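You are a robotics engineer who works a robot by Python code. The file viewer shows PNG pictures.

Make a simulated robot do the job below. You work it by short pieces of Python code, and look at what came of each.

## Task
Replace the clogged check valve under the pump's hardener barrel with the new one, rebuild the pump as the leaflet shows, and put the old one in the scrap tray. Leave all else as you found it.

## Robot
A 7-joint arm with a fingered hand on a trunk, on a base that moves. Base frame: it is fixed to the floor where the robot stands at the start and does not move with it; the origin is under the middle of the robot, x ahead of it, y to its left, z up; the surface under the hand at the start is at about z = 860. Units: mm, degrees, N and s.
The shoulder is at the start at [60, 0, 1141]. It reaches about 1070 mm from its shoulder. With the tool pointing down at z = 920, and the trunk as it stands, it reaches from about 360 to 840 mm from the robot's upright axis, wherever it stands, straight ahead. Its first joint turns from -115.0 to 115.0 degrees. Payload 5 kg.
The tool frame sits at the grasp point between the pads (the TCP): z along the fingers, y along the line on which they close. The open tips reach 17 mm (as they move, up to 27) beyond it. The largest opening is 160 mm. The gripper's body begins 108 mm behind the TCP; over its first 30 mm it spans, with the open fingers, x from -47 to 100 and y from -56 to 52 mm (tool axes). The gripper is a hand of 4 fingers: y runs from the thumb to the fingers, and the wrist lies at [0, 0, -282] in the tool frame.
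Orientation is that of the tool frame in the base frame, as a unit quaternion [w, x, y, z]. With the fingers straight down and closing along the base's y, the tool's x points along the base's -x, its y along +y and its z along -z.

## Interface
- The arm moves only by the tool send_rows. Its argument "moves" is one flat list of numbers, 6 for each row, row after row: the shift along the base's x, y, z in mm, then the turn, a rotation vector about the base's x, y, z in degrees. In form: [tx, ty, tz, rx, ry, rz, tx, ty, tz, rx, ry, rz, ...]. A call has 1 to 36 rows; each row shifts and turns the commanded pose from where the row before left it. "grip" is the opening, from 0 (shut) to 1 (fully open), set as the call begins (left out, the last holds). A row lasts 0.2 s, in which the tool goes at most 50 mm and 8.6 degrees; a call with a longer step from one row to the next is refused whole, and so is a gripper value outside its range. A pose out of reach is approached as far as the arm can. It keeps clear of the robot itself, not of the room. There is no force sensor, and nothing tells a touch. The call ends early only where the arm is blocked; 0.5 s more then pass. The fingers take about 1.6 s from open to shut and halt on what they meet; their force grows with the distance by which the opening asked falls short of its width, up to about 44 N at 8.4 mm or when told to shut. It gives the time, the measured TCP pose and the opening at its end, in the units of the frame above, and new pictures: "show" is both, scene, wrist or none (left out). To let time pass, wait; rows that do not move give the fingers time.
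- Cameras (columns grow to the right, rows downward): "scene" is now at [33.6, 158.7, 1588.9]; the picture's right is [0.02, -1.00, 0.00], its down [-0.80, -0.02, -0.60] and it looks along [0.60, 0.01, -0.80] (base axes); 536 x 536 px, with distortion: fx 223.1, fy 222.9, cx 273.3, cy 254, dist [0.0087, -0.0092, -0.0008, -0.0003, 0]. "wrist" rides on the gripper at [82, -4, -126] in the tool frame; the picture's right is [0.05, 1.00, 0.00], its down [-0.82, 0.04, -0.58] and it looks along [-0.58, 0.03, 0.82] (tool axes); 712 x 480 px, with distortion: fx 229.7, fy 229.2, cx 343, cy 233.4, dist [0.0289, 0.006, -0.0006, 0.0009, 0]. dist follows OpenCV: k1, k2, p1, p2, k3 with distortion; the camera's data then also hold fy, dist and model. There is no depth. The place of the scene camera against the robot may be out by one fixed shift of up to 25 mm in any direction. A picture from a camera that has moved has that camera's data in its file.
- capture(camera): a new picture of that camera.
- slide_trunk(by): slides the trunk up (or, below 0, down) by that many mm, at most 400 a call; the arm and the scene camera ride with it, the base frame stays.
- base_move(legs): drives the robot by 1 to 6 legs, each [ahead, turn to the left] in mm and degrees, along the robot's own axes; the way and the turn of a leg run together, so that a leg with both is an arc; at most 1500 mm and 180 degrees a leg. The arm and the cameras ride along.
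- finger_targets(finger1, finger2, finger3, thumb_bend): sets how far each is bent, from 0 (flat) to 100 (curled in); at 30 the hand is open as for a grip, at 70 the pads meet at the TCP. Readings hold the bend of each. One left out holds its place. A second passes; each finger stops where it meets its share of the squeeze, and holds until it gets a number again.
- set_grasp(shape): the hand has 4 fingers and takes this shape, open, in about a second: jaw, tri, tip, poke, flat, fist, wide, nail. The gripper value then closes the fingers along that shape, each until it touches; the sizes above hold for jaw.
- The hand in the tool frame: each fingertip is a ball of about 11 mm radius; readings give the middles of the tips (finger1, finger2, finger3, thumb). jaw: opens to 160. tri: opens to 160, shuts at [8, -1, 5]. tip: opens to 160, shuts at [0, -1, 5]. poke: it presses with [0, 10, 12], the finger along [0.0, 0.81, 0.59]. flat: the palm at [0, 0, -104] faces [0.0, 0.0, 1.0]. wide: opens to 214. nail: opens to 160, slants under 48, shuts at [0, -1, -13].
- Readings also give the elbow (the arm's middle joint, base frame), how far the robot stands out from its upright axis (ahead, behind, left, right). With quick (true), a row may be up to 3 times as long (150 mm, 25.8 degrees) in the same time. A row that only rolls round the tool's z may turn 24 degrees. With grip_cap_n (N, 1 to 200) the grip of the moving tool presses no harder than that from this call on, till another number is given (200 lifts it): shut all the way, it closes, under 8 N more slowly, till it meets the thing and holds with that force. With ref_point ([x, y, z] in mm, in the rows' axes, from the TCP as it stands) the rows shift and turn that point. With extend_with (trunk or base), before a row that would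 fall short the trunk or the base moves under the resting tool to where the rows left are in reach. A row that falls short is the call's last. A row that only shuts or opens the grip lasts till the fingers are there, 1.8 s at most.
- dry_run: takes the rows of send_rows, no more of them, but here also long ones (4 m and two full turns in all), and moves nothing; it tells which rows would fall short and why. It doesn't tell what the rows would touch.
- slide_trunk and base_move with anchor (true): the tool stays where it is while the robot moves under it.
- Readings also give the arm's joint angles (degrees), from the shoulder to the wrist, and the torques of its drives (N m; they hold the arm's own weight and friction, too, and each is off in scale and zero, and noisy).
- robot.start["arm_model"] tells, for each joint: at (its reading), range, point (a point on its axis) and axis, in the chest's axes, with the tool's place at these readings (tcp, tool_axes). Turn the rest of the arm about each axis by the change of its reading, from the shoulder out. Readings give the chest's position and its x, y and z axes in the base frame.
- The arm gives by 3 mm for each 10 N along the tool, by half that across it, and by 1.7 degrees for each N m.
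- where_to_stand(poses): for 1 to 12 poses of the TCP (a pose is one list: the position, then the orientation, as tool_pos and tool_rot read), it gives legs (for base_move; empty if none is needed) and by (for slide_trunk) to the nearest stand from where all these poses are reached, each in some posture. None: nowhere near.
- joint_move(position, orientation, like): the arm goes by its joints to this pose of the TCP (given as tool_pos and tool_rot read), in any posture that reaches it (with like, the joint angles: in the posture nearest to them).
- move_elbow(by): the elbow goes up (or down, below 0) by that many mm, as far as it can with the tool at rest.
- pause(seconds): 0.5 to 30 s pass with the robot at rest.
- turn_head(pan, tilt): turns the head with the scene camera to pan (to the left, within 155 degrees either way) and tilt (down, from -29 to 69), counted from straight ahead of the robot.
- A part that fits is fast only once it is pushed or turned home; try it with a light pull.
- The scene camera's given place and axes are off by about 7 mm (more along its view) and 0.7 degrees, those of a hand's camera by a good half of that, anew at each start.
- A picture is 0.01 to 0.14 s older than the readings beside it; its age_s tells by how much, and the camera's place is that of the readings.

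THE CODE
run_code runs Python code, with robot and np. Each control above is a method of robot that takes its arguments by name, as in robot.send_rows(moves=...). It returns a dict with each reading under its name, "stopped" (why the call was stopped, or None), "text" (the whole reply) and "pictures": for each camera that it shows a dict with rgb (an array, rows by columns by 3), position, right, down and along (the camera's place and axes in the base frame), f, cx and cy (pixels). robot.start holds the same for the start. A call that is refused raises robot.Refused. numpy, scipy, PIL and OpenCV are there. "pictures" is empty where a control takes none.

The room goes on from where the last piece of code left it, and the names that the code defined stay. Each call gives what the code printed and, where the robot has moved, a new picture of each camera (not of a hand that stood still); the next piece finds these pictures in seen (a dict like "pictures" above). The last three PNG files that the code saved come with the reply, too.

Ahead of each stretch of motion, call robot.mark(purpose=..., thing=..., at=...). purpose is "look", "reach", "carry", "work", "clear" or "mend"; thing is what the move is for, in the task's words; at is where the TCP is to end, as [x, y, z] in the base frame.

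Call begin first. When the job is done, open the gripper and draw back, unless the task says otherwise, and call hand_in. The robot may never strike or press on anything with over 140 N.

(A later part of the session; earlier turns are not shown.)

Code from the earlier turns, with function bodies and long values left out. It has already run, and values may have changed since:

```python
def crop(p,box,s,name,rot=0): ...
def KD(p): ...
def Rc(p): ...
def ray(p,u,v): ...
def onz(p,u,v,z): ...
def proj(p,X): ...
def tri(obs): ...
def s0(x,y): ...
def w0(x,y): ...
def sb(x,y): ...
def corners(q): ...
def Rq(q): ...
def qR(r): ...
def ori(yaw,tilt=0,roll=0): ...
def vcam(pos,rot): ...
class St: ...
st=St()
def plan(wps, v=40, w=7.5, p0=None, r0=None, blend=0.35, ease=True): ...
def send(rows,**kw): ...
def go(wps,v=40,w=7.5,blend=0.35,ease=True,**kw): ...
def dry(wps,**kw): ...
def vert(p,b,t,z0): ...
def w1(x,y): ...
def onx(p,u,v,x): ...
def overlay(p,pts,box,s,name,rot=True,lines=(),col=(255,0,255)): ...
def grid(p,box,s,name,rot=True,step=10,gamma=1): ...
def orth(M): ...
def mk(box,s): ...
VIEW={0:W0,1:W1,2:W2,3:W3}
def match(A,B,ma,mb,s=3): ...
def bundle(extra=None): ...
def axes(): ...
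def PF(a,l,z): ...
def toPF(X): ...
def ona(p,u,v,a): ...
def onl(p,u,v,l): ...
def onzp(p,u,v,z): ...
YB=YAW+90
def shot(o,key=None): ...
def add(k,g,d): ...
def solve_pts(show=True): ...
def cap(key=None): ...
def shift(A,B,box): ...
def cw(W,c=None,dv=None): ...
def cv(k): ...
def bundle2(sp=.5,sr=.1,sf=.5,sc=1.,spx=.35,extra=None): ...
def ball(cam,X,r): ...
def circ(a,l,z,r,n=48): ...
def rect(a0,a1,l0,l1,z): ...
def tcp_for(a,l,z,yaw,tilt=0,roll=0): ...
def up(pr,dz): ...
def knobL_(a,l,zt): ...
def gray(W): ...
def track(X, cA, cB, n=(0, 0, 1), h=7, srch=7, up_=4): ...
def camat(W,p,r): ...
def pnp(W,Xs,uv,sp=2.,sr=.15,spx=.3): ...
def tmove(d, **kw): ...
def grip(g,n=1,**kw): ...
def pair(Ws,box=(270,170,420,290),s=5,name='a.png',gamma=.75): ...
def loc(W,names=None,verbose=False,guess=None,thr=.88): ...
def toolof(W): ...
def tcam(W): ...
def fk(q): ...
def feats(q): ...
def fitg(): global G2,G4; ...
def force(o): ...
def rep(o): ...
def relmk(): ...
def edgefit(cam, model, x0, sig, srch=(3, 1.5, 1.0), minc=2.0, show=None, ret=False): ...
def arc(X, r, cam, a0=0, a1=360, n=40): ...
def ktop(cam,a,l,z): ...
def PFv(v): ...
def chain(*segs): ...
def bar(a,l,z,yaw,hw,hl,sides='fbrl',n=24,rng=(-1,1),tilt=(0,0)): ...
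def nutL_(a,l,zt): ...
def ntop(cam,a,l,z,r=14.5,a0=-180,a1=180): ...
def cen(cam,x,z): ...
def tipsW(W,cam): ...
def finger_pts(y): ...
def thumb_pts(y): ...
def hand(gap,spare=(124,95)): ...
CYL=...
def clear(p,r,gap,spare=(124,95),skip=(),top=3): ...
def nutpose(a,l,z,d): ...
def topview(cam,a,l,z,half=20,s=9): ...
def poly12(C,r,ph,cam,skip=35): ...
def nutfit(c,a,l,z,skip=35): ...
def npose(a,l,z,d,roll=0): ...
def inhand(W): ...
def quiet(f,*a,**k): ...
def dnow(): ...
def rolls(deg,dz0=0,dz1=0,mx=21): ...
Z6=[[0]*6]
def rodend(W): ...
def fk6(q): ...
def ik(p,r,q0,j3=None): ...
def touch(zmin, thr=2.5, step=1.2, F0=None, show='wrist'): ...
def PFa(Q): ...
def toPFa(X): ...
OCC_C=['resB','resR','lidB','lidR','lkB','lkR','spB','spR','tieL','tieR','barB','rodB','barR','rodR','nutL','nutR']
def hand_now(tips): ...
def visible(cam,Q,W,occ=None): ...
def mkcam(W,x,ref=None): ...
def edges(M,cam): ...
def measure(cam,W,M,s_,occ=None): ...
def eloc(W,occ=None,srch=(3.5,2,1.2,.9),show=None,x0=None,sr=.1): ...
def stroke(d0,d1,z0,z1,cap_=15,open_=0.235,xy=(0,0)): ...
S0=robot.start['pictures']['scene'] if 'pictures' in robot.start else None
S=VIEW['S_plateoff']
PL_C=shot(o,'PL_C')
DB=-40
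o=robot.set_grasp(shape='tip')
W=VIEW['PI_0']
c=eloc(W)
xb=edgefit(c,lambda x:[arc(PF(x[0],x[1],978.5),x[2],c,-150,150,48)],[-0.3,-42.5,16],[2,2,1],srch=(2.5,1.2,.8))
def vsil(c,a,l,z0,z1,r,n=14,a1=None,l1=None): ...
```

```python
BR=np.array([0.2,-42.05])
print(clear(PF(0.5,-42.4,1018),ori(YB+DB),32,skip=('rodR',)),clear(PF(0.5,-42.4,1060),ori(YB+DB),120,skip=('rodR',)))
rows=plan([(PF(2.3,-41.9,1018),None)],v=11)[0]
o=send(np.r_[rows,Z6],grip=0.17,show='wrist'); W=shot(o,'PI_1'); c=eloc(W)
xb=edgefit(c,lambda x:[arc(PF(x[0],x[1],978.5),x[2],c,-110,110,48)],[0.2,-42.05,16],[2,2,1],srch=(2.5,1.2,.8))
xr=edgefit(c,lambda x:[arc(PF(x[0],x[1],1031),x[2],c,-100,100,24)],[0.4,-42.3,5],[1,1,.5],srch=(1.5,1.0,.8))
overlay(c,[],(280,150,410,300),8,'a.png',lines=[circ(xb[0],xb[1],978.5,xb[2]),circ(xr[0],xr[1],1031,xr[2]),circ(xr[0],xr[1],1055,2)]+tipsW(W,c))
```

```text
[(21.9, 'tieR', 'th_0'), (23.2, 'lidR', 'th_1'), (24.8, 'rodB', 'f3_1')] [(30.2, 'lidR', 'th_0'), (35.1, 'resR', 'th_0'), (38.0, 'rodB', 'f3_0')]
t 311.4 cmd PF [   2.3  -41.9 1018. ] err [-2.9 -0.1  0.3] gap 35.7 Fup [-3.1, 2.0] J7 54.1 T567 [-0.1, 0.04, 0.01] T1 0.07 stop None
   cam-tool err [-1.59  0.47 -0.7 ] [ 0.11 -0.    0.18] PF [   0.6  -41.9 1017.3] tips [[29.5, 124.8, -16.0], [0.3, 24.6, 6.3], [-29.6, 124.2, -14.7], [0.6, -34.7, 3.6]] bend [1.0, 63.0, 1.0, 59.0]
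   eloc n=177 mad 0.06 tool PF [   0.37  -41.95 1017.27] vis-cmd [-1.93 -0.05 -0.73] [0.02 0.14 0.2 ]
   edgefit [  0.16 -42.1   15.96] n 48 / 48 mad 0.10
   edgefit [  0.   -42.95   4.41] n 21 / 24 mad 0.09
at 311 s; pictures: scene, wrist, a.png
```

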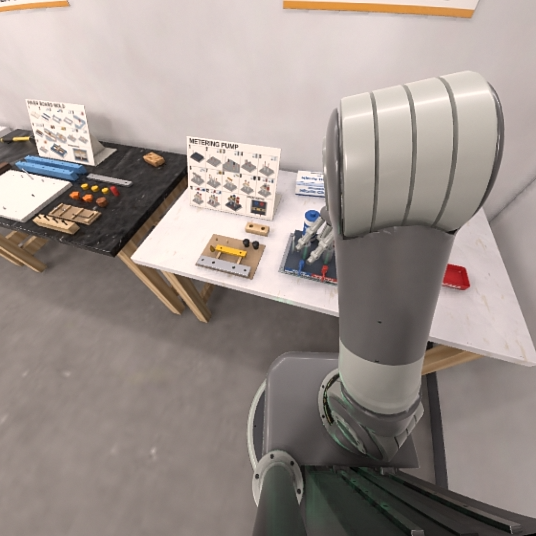

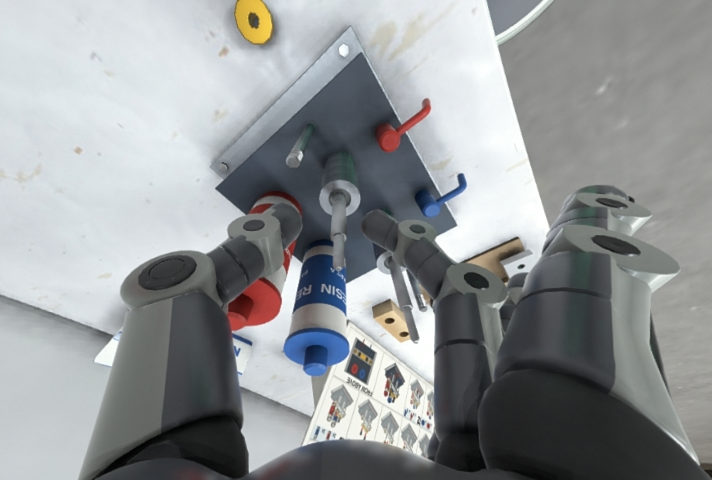

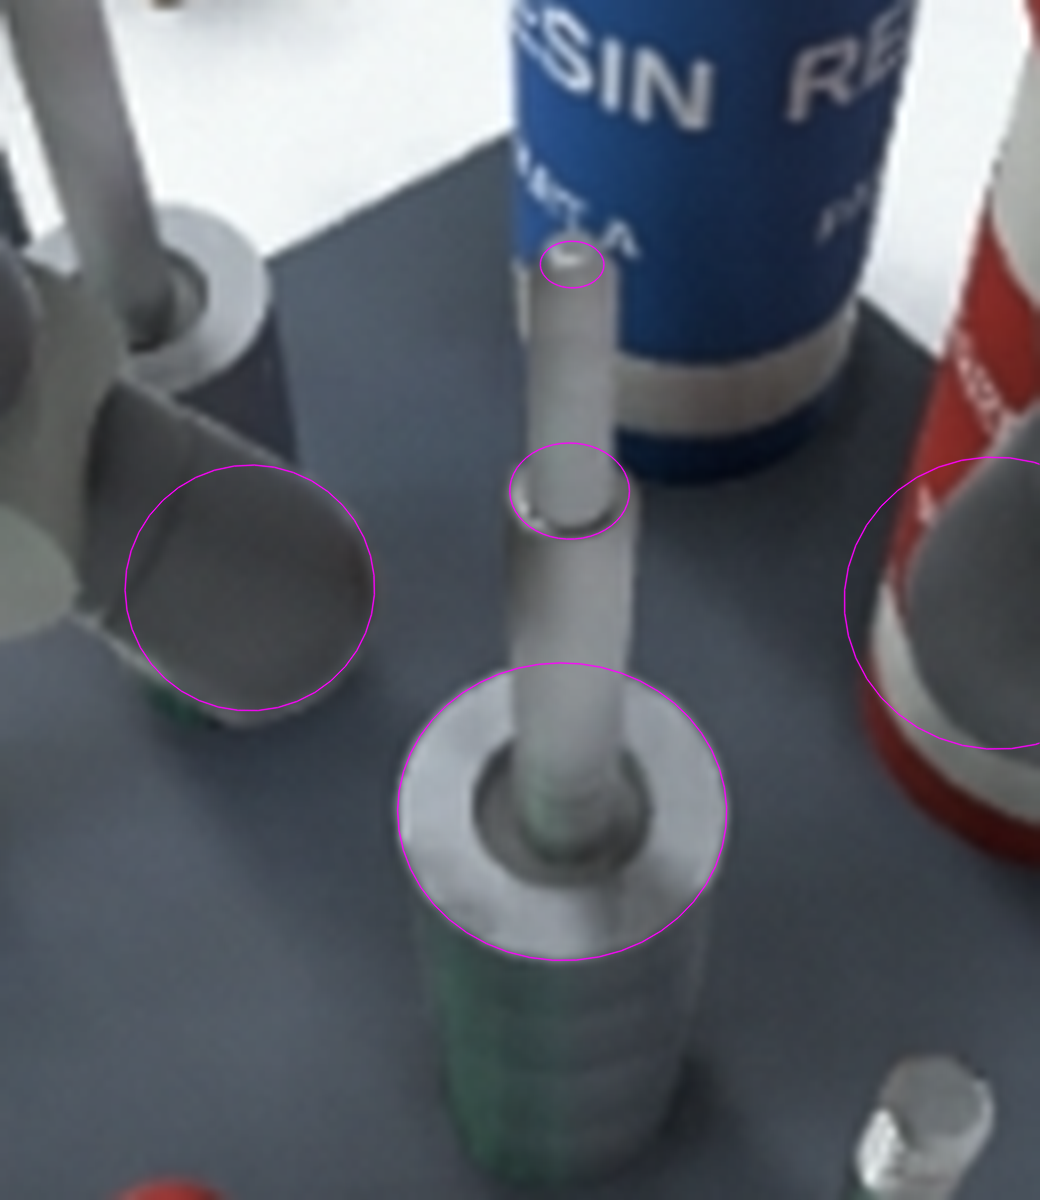

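```python
rows=np.array(Z6*2,float); rows[0,:3]=PFv([0,-0.5,0])
o=send(rows,grip=0.17); print(o['fingertips'])
o=send(Z6*3,grip=0,grip_cap_n=18); o=send(Z6*2,show='wrist')
W=shot(o,'PI_A'); PI_A=W; PI=(st.p.copy(),st.r); c=eloc(W)
xb=edgefit(c,lambda x:[arc(PF(x[0],x[1],978.5),x[2],c,-70,70,48)],[0.2,-42.05,16],[2,2,.1],srch=(2.5,1.2,.8))
xr=edgefit(c,lambda x:[arc(PF(x[0],x[1],1031),x[2],c,-100,100,24)],[0.4,-42.3,4.5],[1,1,.5],srch=(1.5,1.0,.8))
overlay(c,[],(280,150,410,300),8,'a.png',lines=[circ(xb[0],xb[1],978.5,xb[2]),circ(xr[0],xr[1],1031,xr[2]),circ(xr[0],xr[1],1055,2)]+tipsW(W,c))
```

```text
t 312.3 cmd PF [   2.3  -42.4 1018. ] err [-0.7 -0.5 -0.6] gap 27.4 Fup [-2.1, 1.1] J7 54.0 T567 [-0.05, -0.09, 0.06] T1 0.1 stop None
[[30.5, 123.0, -14.1], [0.3, 24.6, 6.3], [-29.6, 124.2, -14.7], [-0.5, -26.8, 3.9]]
t 314.4 cmd PF [   2.3  -42.4 1018. ] err [-0.7 -0.1 -1.1] gap 7.1 Fup [-2.5, 0.6] J7 54.0 T567 [-0.07, -0.01, 0.0] T1 0.42 stop None
t 315.0 cmd PF [   2.3  -42.4 1018. ] err [-0.7 -0.2 -1.1] gap 7.1 Fup [-2.8, 0.4] J7 54.0 T567 [-0.08, -0.03, 0.02] T1 0.4 stop None
   cam-tool err [-1.03  0.62 -0.99] [0.09 0.15 0.11] PF [   1.1  -42.1 1017. ] tips [[29.8, 96.6, 4.0], [-0.2, 12.3, 5.7], [-29.8, 105.1, 0.5], [0.6, -14.5, 2.5]] bend [24.0, 69.0, 16.0, 68.0]
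   eloc n=163 mad 0.07 tool PF [   0.54  -42.77 1016.82] vis-cmd [-1.76 -0.37 -1.18] [0.04 0.08 0.19]
   edgefit [  2.17 -43.45  16.09] n 48 / 48 mad 0.09
   edgefit [  0.48 -42.44   4.28] n 22 / 24 mad 0.09
at 315 s; pictures: scene, wrist, a.png
```

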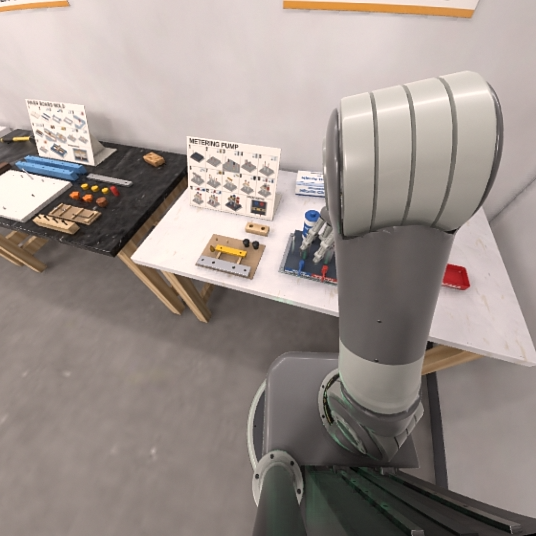

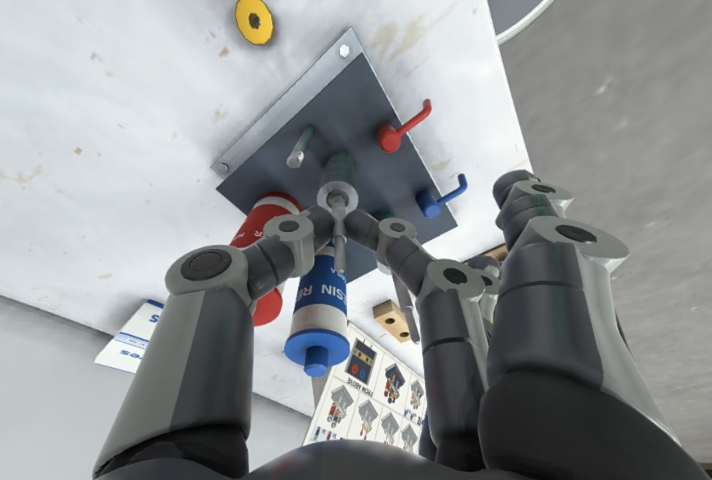

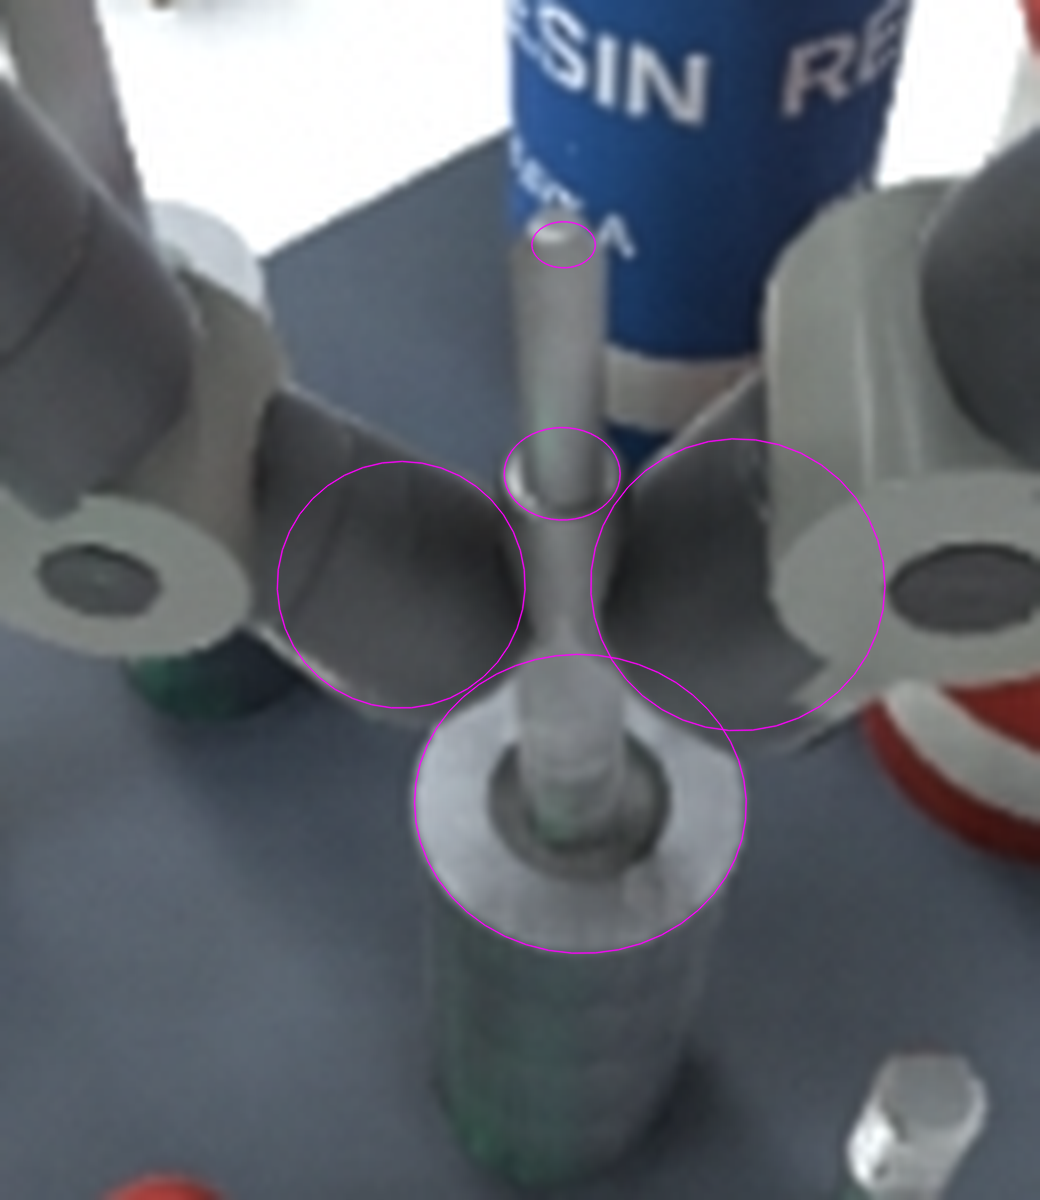

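```python
robot.mark(purpose='carry',thing='hardener piston',at=[float(x) for x in PF(103.6,243.4,950)])
p0=st.p.copy()
rows=plan([(p0+[0,0,1.5],ori(YB+DB,0,1.8)),(p0+[0,0,14],None)],v=3.5,w=1.2)[0]
o=send(np.r_[rows,Z6],show='wrist'); W=shot(o,'PI_2'); c=eloc(W)
xb=edgefit(c,lambda x:[arc(PF(x[0],x[1],978.5),x[2],c,-90,90,48)],[0.2,-42.05,16],[2,2,.1],srch=(2.5,1.2,.8))
pair([VIEW['PI_1'],PI_A,W],box=(310,140,370,290),s=8)
```

```text
t 316.9 cmd PF [   2.3  -42.4 1032. ] err [-3.1 -0.6  1.3] gap 7.1 Fup [-3.8, -0.3] J7 54.8 T567 [-0.01, -0.13, 0.05] T1 0.32 stop None
   cam-tool err [-1.33  0.69  1.09] [-0.05 -0.14  0.15] PF [   0.8  -42.1 1033.1] tips [[29.8, 96.6, 4.0], [-0.2, 12.3, 5.7], [-29.4, 107.9, -1.3], [0.6, -14.5, 2.5]] bend [25.0, 69.0, 15.0, 68.0]
   eloc n=174 mad 0.06 tool PF [   0.47  -43.22 1031.32] vis-cmd [-1.83 -0.82 -0.68] [-0.13 -0.11  0.23]
   edgefit [  0.47 -42.5   16.03] n 48 / 48 mad 0.09
at 317 s; pictures: scene, wrist, a.png
```

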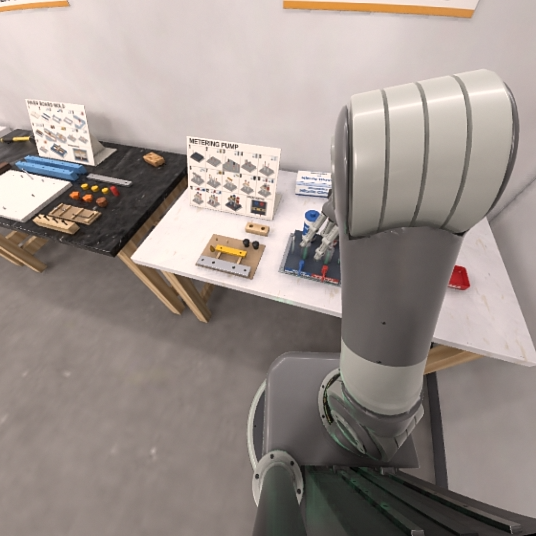

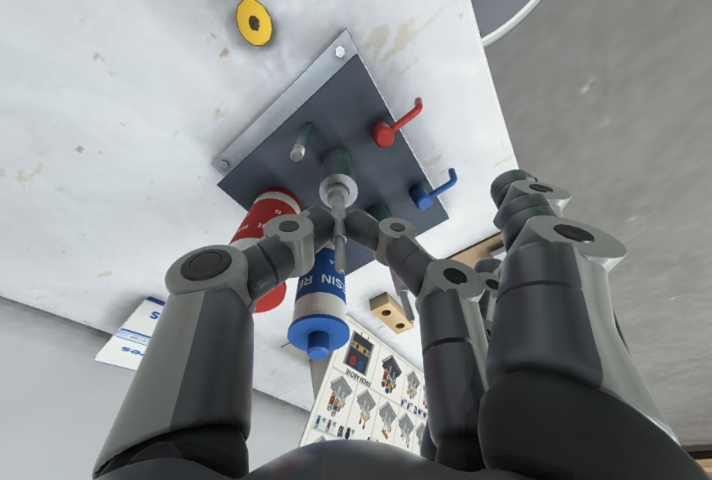

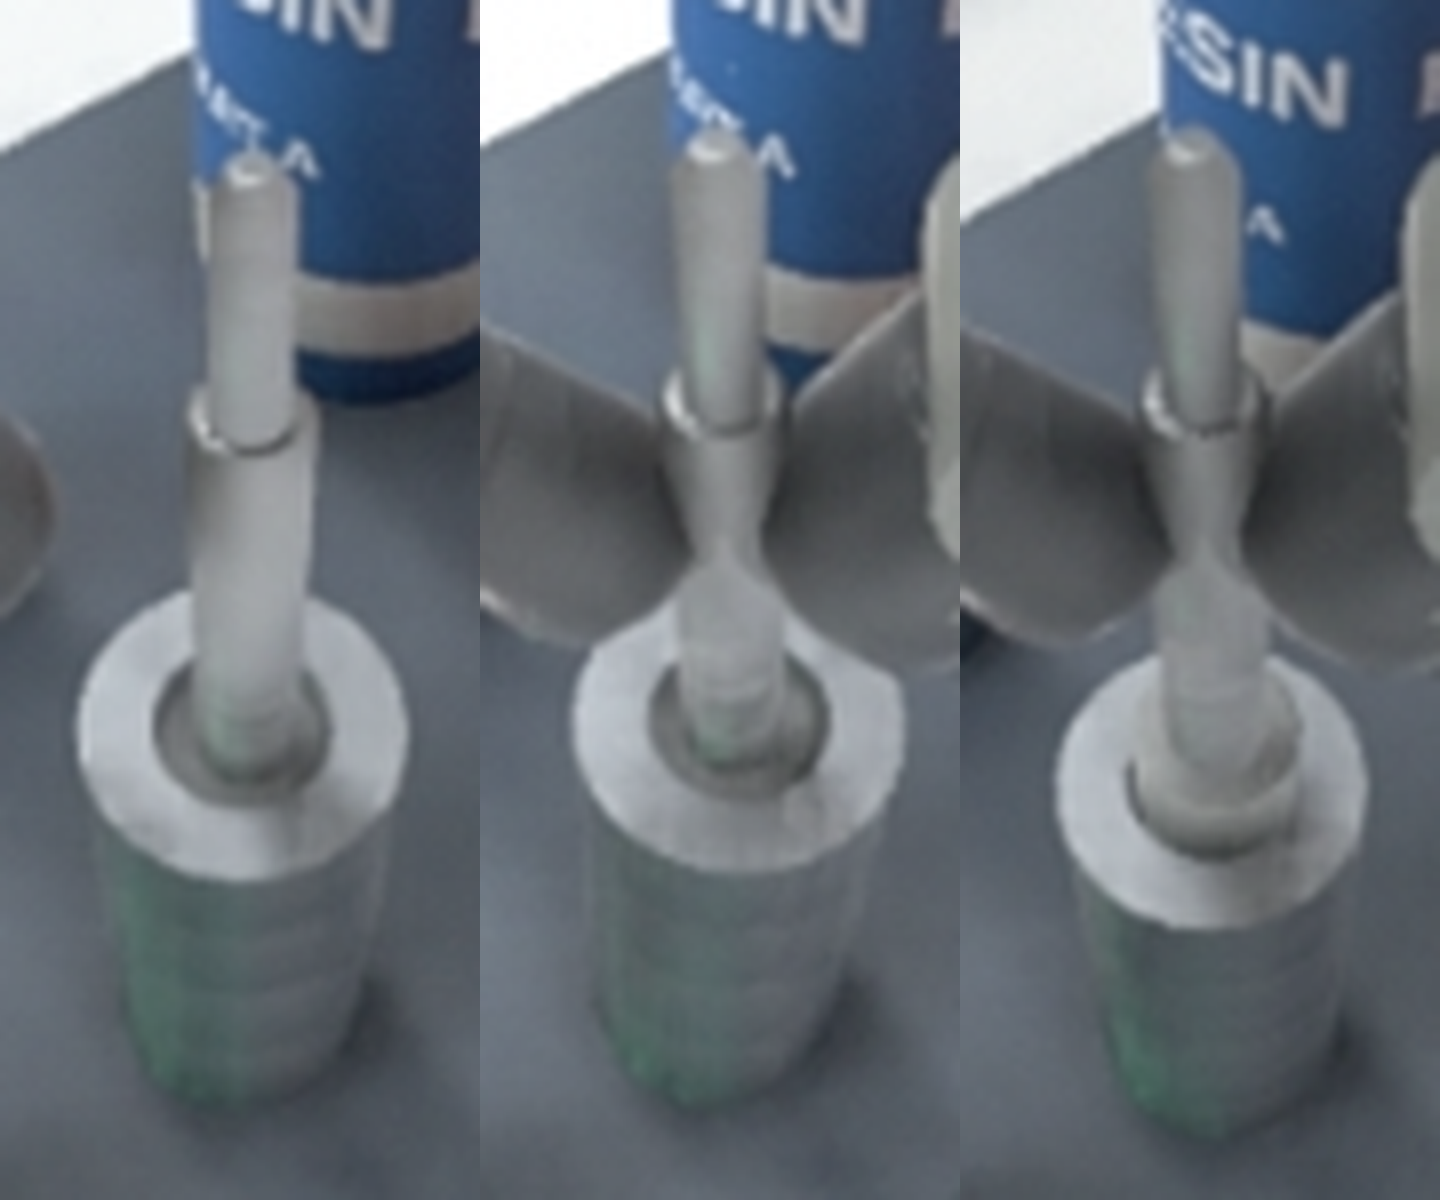

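```python
p0=st.p.copy()
rows=plan([(p0+PFv([0,0.6,8]),None),(p0+PFv([0,0.8,58]),None)],v=7)[0]
o=send(np.r_[rows,Z6],show='wrist'); W=shot(o,'PI_3'); c=eloc(W); cPI3=c
xb=edgefit(c,lambda x:[arc(PF(x[0],x[1],978.5),x[2],c,-90,90,48)],[0.2,-42.05,16],[2,2,.1],srch=(2.5,1.2,.8))
pair([VIEW['PI_2'],W],box=(305,125,375,285),s=8)
```

```text
t 319.3 cmd PF [   2.3  -41.6 1090. ] err [-2.  -0.2 -0.2] gap 7.0 Fup [-2.3, -0.1] J7 62.0 T567 [0.2, -0.2, 0.09] T1 0.34 stop None
   cam-tool err [-0.81 -0.1   0.95] [-0.08 -0.13  0.2 ] PF [   1.5  -41.9 1090.9] tips [[29.8, 96.6, 4.0], [-0.2, 12.3, 5.7], [-29.4, 107.9, -1.3], [0.6, -14.5, 2.5]] bend [25.0, 69.0, 15.0, 68.0]
   eloc n=182 mad 0.07 tool PF [   1.04  -42.97 1088.78] vis-cmd [-1.26 -1.37 -1.22] [-0.11 -0.14  0.26]
   edgefit [  0.16 -42.24  16.03] n 48 / 48 mad 0.01
at 319 s; pictures: scene, wrist, a.png
```

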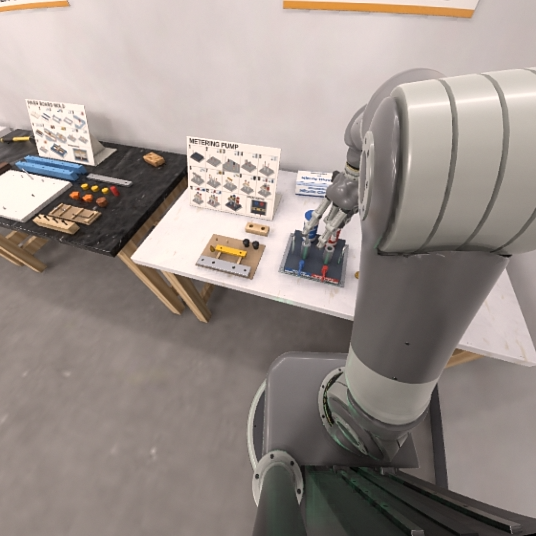

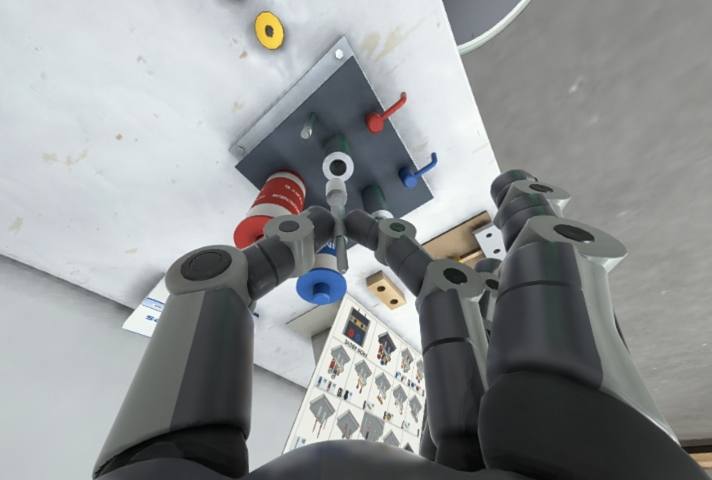

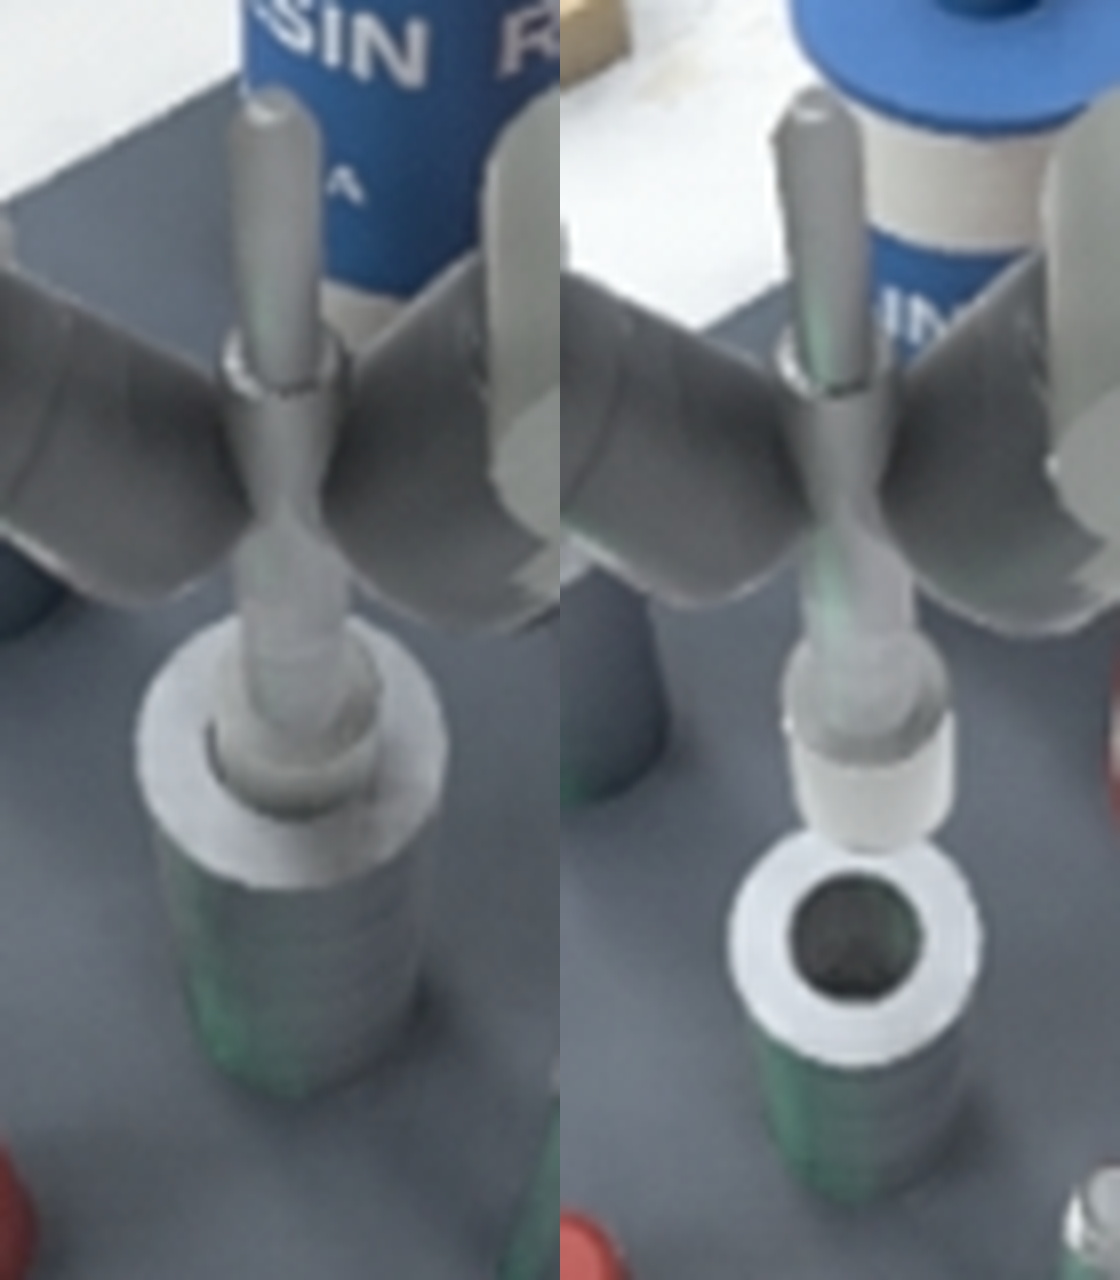

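```python
def axpt(x,s):  # x: x0,y0,tx,ty (deg) ; point s along the part's axis in the tool frame
    d=np.array([np.tan(np.radians(x[2])),np.tan(np.radians(x[3])),1.]); d/=np.linalg.norm(d); return np.array([x[0],x[1],0])+s*d,d
def acirc(c,X,d,r,a0=-180,a1=180,n=24):
    u=c['position']-X; u=u-d*(u@d); u/=np.linalg.norm(u); v=np.cross(d,u); t=np.radians(np.linspace(a0,a1,n))[:,None]; return X+r*(np.cos(t)*u+np.sin(t)*v)
def asil(c,X0,X1,r,n=12):
    d=(X1-X0)/np.linalg.norm(X1-X0); u=c['position']-X0; u=u-d*(u@d); D=np.linalg.norm(u); u/=D; v=np.cross(d,u); k=r/D
    return [np.linspace(X0,X1,n)+r*(k*u+sg*np.sqrt(1-k*k)*v) for sg in (1,-1)]
def pist(c,x,G):
    P=lambda s:axpt(x,x[4]+s)[0]; d=axpt(x,0)[1]
    return asil(c,P(-20),P(-3),G['rp'])+[acirc(c,P(0),d,G['rr'],-90,90,14)]+asil(c,P(34),P(G['h0']-14),G['rr'],6)+[acirc(c,P(G['h0']),d,G['rh'],-120,120,24)]+asil(c,P(G['h0']+2),P(G['h1']-2),G['rh'])+[acirc(c,P(G['h1']),d,G['rb'],-75,75,16)]
G=dict(rp=3,rr=4.8,rh=8,h0=56,h1=84,rb=7.6)
W=VIEW['PI_3']; tc=tcam(W)
f=lambda y:pist(tc,y[:5],dict(G,h0=y[5],h1=y[6],rh=y[7],rp=y[8],rr=y[9],rb=y[7]-.4))
y=edgefit(tc,f,[0,0,0,-3,-14.2,56,84,8,3,4.8],[.3,1,.3,3,.5,5,8,.4,.3,.3],srch=(2.5,1.5,1,.8))
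overlay(tc,[],(305,160,375,285),9,'a.png',lines=f(y))
```

```text
edgefit [ -0.07  -0.08   0.18  -3.21 -15.39  55.44  83.03   8.31   2.89   5.  ] n 90 / 114 mad 0.11
at 319 s; pictures: a.png
```

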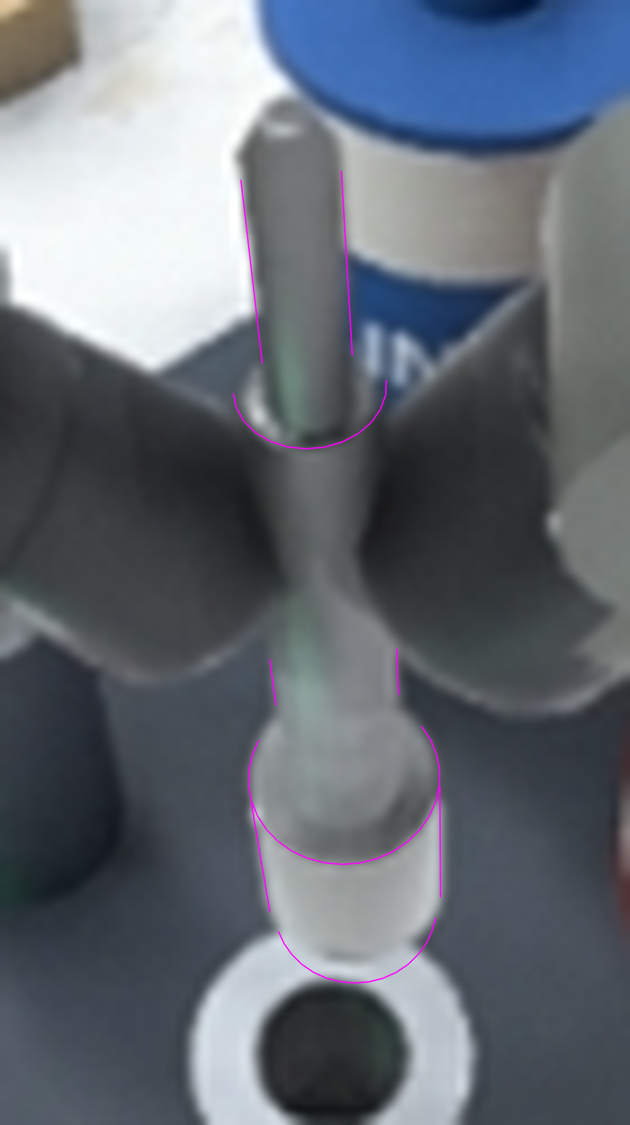

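```python
OCC_C.remove('rodR'); CYL.pop('rodR')
rP=ori(YB+DB,0,3.4)
print(clear(PF(103.6,243.4,930),rP,32,top=4))
tgt=PF(104.8,243.4,961)
rows=chain(([(PF(8,-25,1124),None),(PF(55,110,1124),rP),(PF(100,232,1030),None),(tgt+[0,0,25],None),(tgt,None)],dict(v=34)))
print(robot.dry_run(moves=[round(float(x),3) for x in rows.ravel()])['text'],len(rows))
o=send(np.r_[rows,Z6,Z6],show='wrist'); W=shot(o,'PI_4'); c=eloc(W,show='b.png'); 
G=dict(rp=2.9,rr=5,rh=8.3,h0=55.4,h1=76.5,rb=7.9)
def pfit(W,x0,show=None,sig=(.3,1,.7,3,.7)):
    tc=tcam(W); f=lambda y:pist(tc,y,G); y=edgefit(tc,f,x0,sig,srch=(2,1.2,.9,.8))
    if show: overlay(tc,[],(305,160,375,285),9,show,lines=f(y))
    return y
yP=pfit(W,[0,0,0,-3.5,-15.4],'a.png')
```

```text
[(23.6, 'kL', 'f1_0'), (28.9, 'block', 'th_0'), (31.9, 'kR', 'f1_0'), (56.2, 'yoke', 'f1_0')]
every row is in reach
fingertips at the last pose, as now bent (base frame): [[612.0, 295.0, 962.0], [686.0, 243.0, 955.0], [655.0, 338.0, 968.0], [702.0, 221.0, 957.0]] 14
t 322.6 cmd PF [104.8 243.4 961. ] err [-1.1 -0.8 -1. ] gap 7.0 Fup [-2.1, 1.1] J7 79.5 T567 [0.14, 0.03, -0.05] T1 0.05 stop None
   cam-tool err [-3.25  0.55 -1.56] [0.2  0.11 0.15] PF [101.5 243.1 959.4] tips [[29.8, 96.6, 4.0], [-0.2, 12.3, 5.7], [-29.4, 107.9, -1.3], [0.6, -14.5, 2.5]] bend [25.0, 69.0, 15.0, 68.0]
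   eloc n=78 mad 0.13 tool PF [103.34 243.58 960.4 ] vis-cmd [-1.46  0.18 -0.6 ] [0.15 0.03 0.14]
   edgefit [  0.14  -0.21   0.97  -3.58 -16.22] n 102 / 114 mad 0.11
at 323 s; pictures: scene, wrist, b.png, a.png
```

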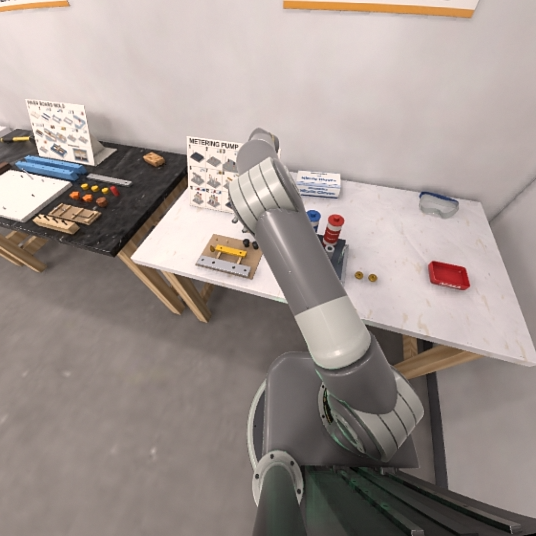

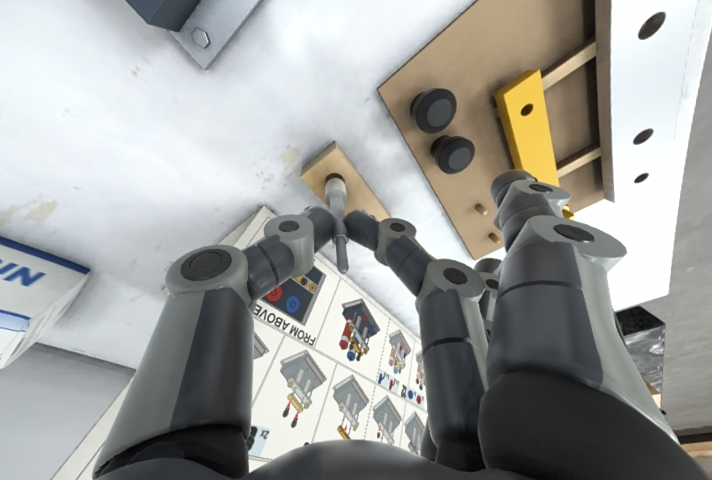

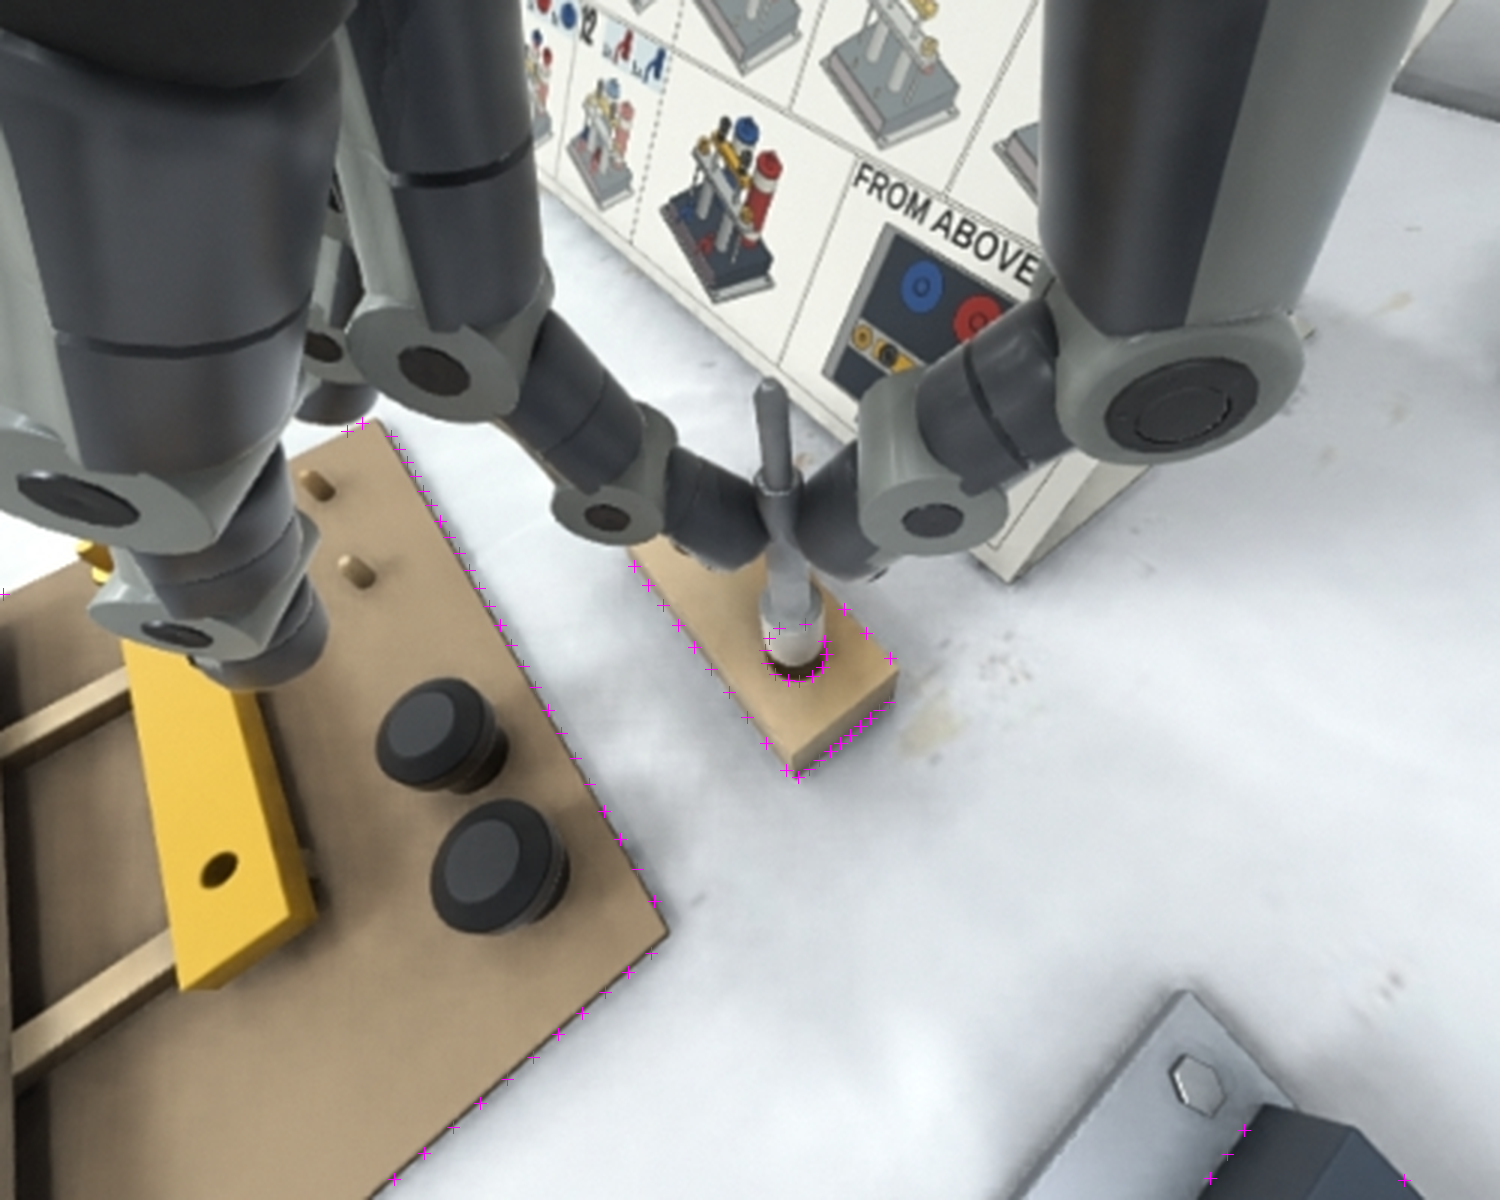

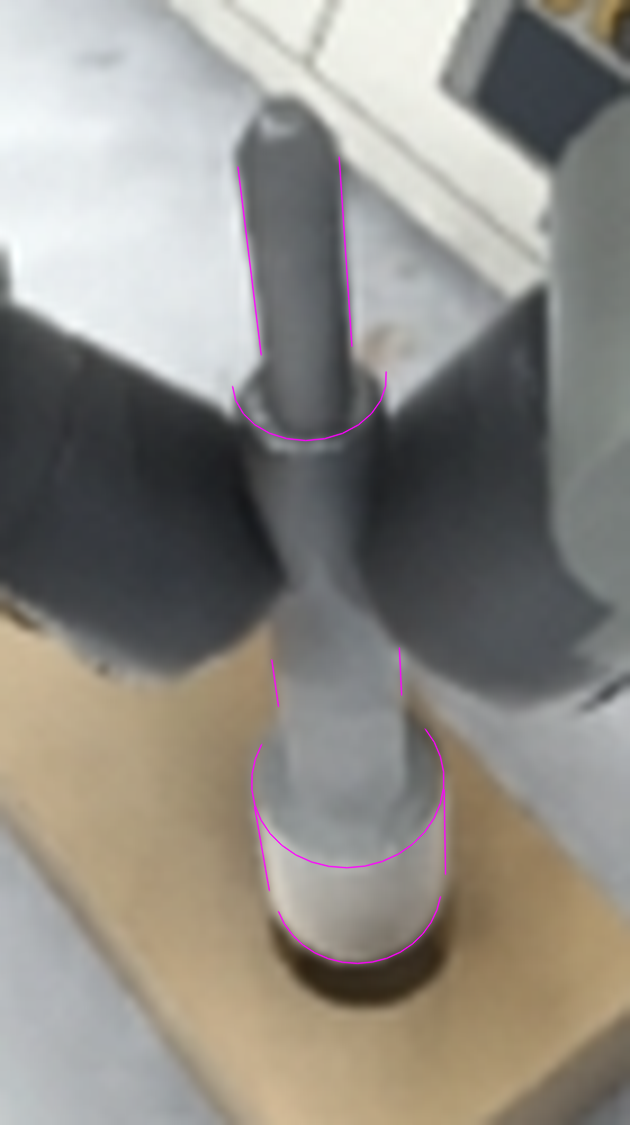

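```python
o=send(np.r_[plan([(PF(104.9,243.4,952.5),ori(YB+DB,0,3.5))],v=4)[0],Z6],show='wrist'); W1=shot(o,'PI_5')
o=touch(946,thr=3.0,step=2.2); W=shot(o,'PI_6')
pair([VIEW['PI_4'],W1,W],box=(310,160,365,285),s=9)
```

```text
t 323.7 cmd PF [104.9 243.4 952.5] err [-1.9  0.4 -0.7] gap 7.4 Fup [-1.2, -0.6] J7 78.8 T567 [0.23, 0.0, -0.04] T1 0.55 stop None
   cam-tool err [-2.11  0.44 -1.82] [ 0.14 -0.07 -0.01] PF [102.7 243.3 950.7] tips [[29.8, 96.6, 4.0], [-0.2, 12.3, 5.7], [-29.4, 107.9, -1.3], [0.6, -14.5, 2.5]] bend [25.0, 70.0, 15.0, 68.0]
   z 950.3 dF [0.2 1.5]
   z 948.1 dF [0.  1.6]
   z 946.0 dF [0.2 0.1]
   cam-tool err [-1.92  0.62 -0.58] [ 0.13 -0.01  0.07] PF [102.9 243.5 945.4] tips [[29.8, 96.6, 4.0], [-0.2, 12.3, 5.7], [-29.4, 107.9, -1.3], [0.6, -14.5, 2.5]] bend [25.0, 70.0, 15.0, 68.0]
at 325 s; pictures: scene, wrist, a.png
```

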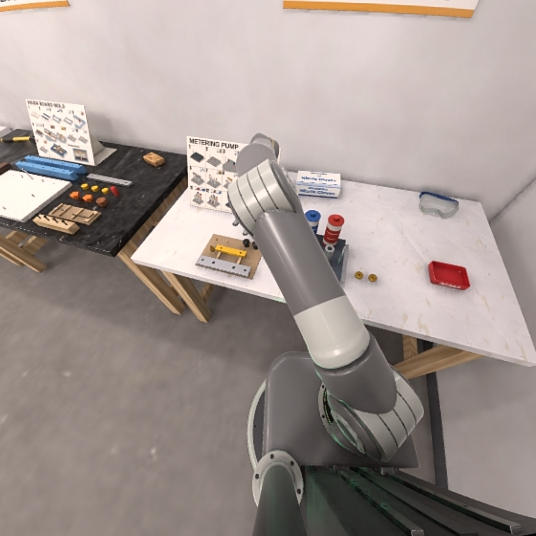

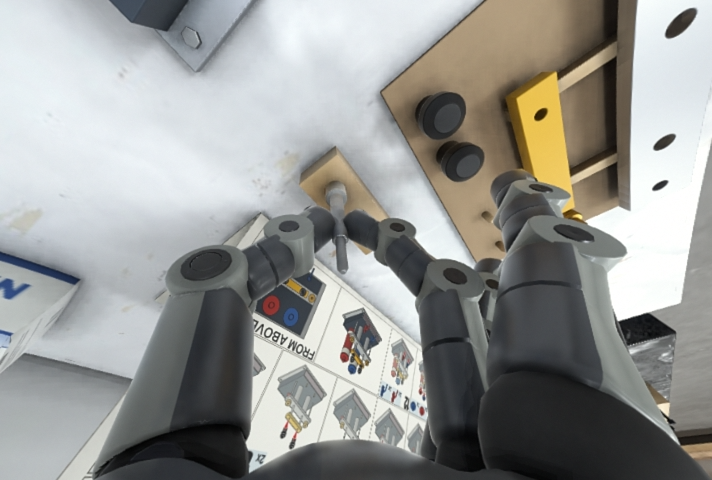

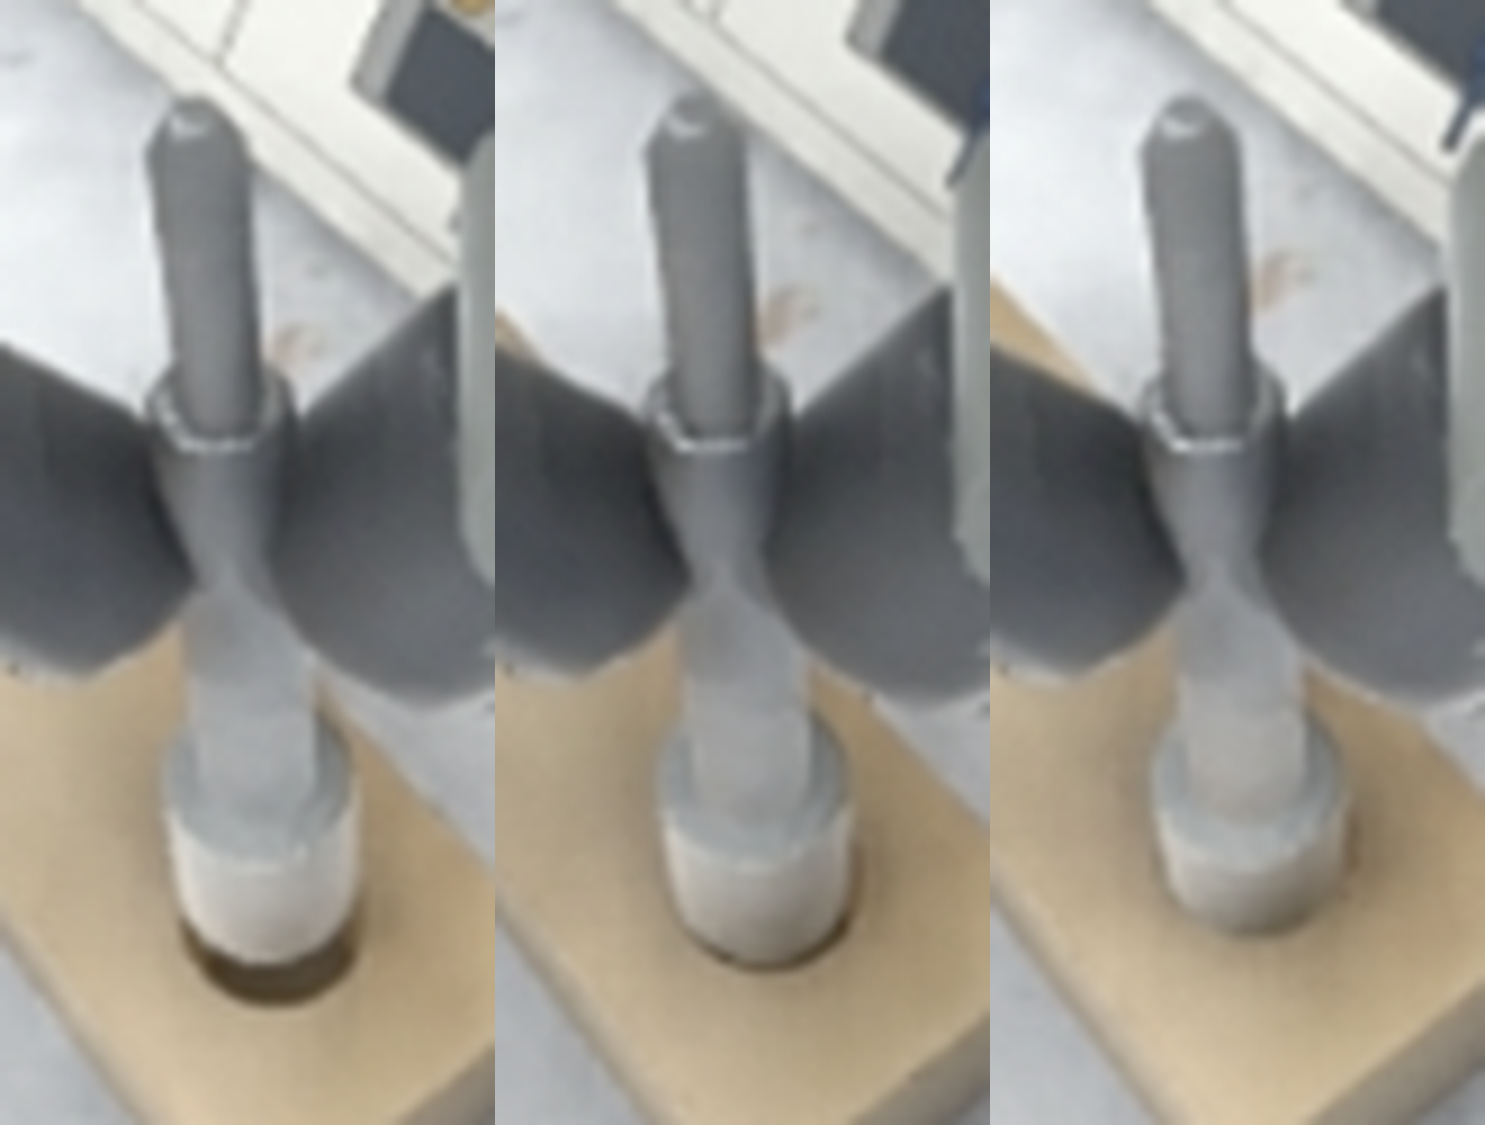

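```python
o=send(np.r_[plan([(st.p+PFv([.25,-.2,-8]),None)],v=4)[0],Z6])
o=touch(925,thr=3.0,step=2.0); W=shot(o,'PI_B'); PI_B=W
pair([VIEW['PI_6'],W],box=(310,160,365,285),s=9)
```

```text
t 326.4 cmd PF [105.2 243.2 938. ] err [-1.1  0.9  0.8] gap 7.4 Fup [-1.3, 1.0] J7 77.8 T567 [0.18, 0.0, -0.07] T1 0.31 stop None
   z 936.0 dF [-0.1  0.6]
   z 934.0 dF [ 0.1 -1.5]
   z 932.0 dF [0.9 1.9]
   z 930.0 dF [4.8 2.3]
   cam-tool err [-1.22  0.41  2.67] [ 0.15 -0.14  0.06] PF [103.9 243.3 932.7] tips [[29.8, 96.6, 4.0], [-0.2, 12.3, 5.7], [-29.4, 107.9, -1.3], [0.6, -14.5, 2.5]] bend [25.0, 70.0, 15.0, 68.0]
at 328 s; pictures: scene, wrist, a.png
```

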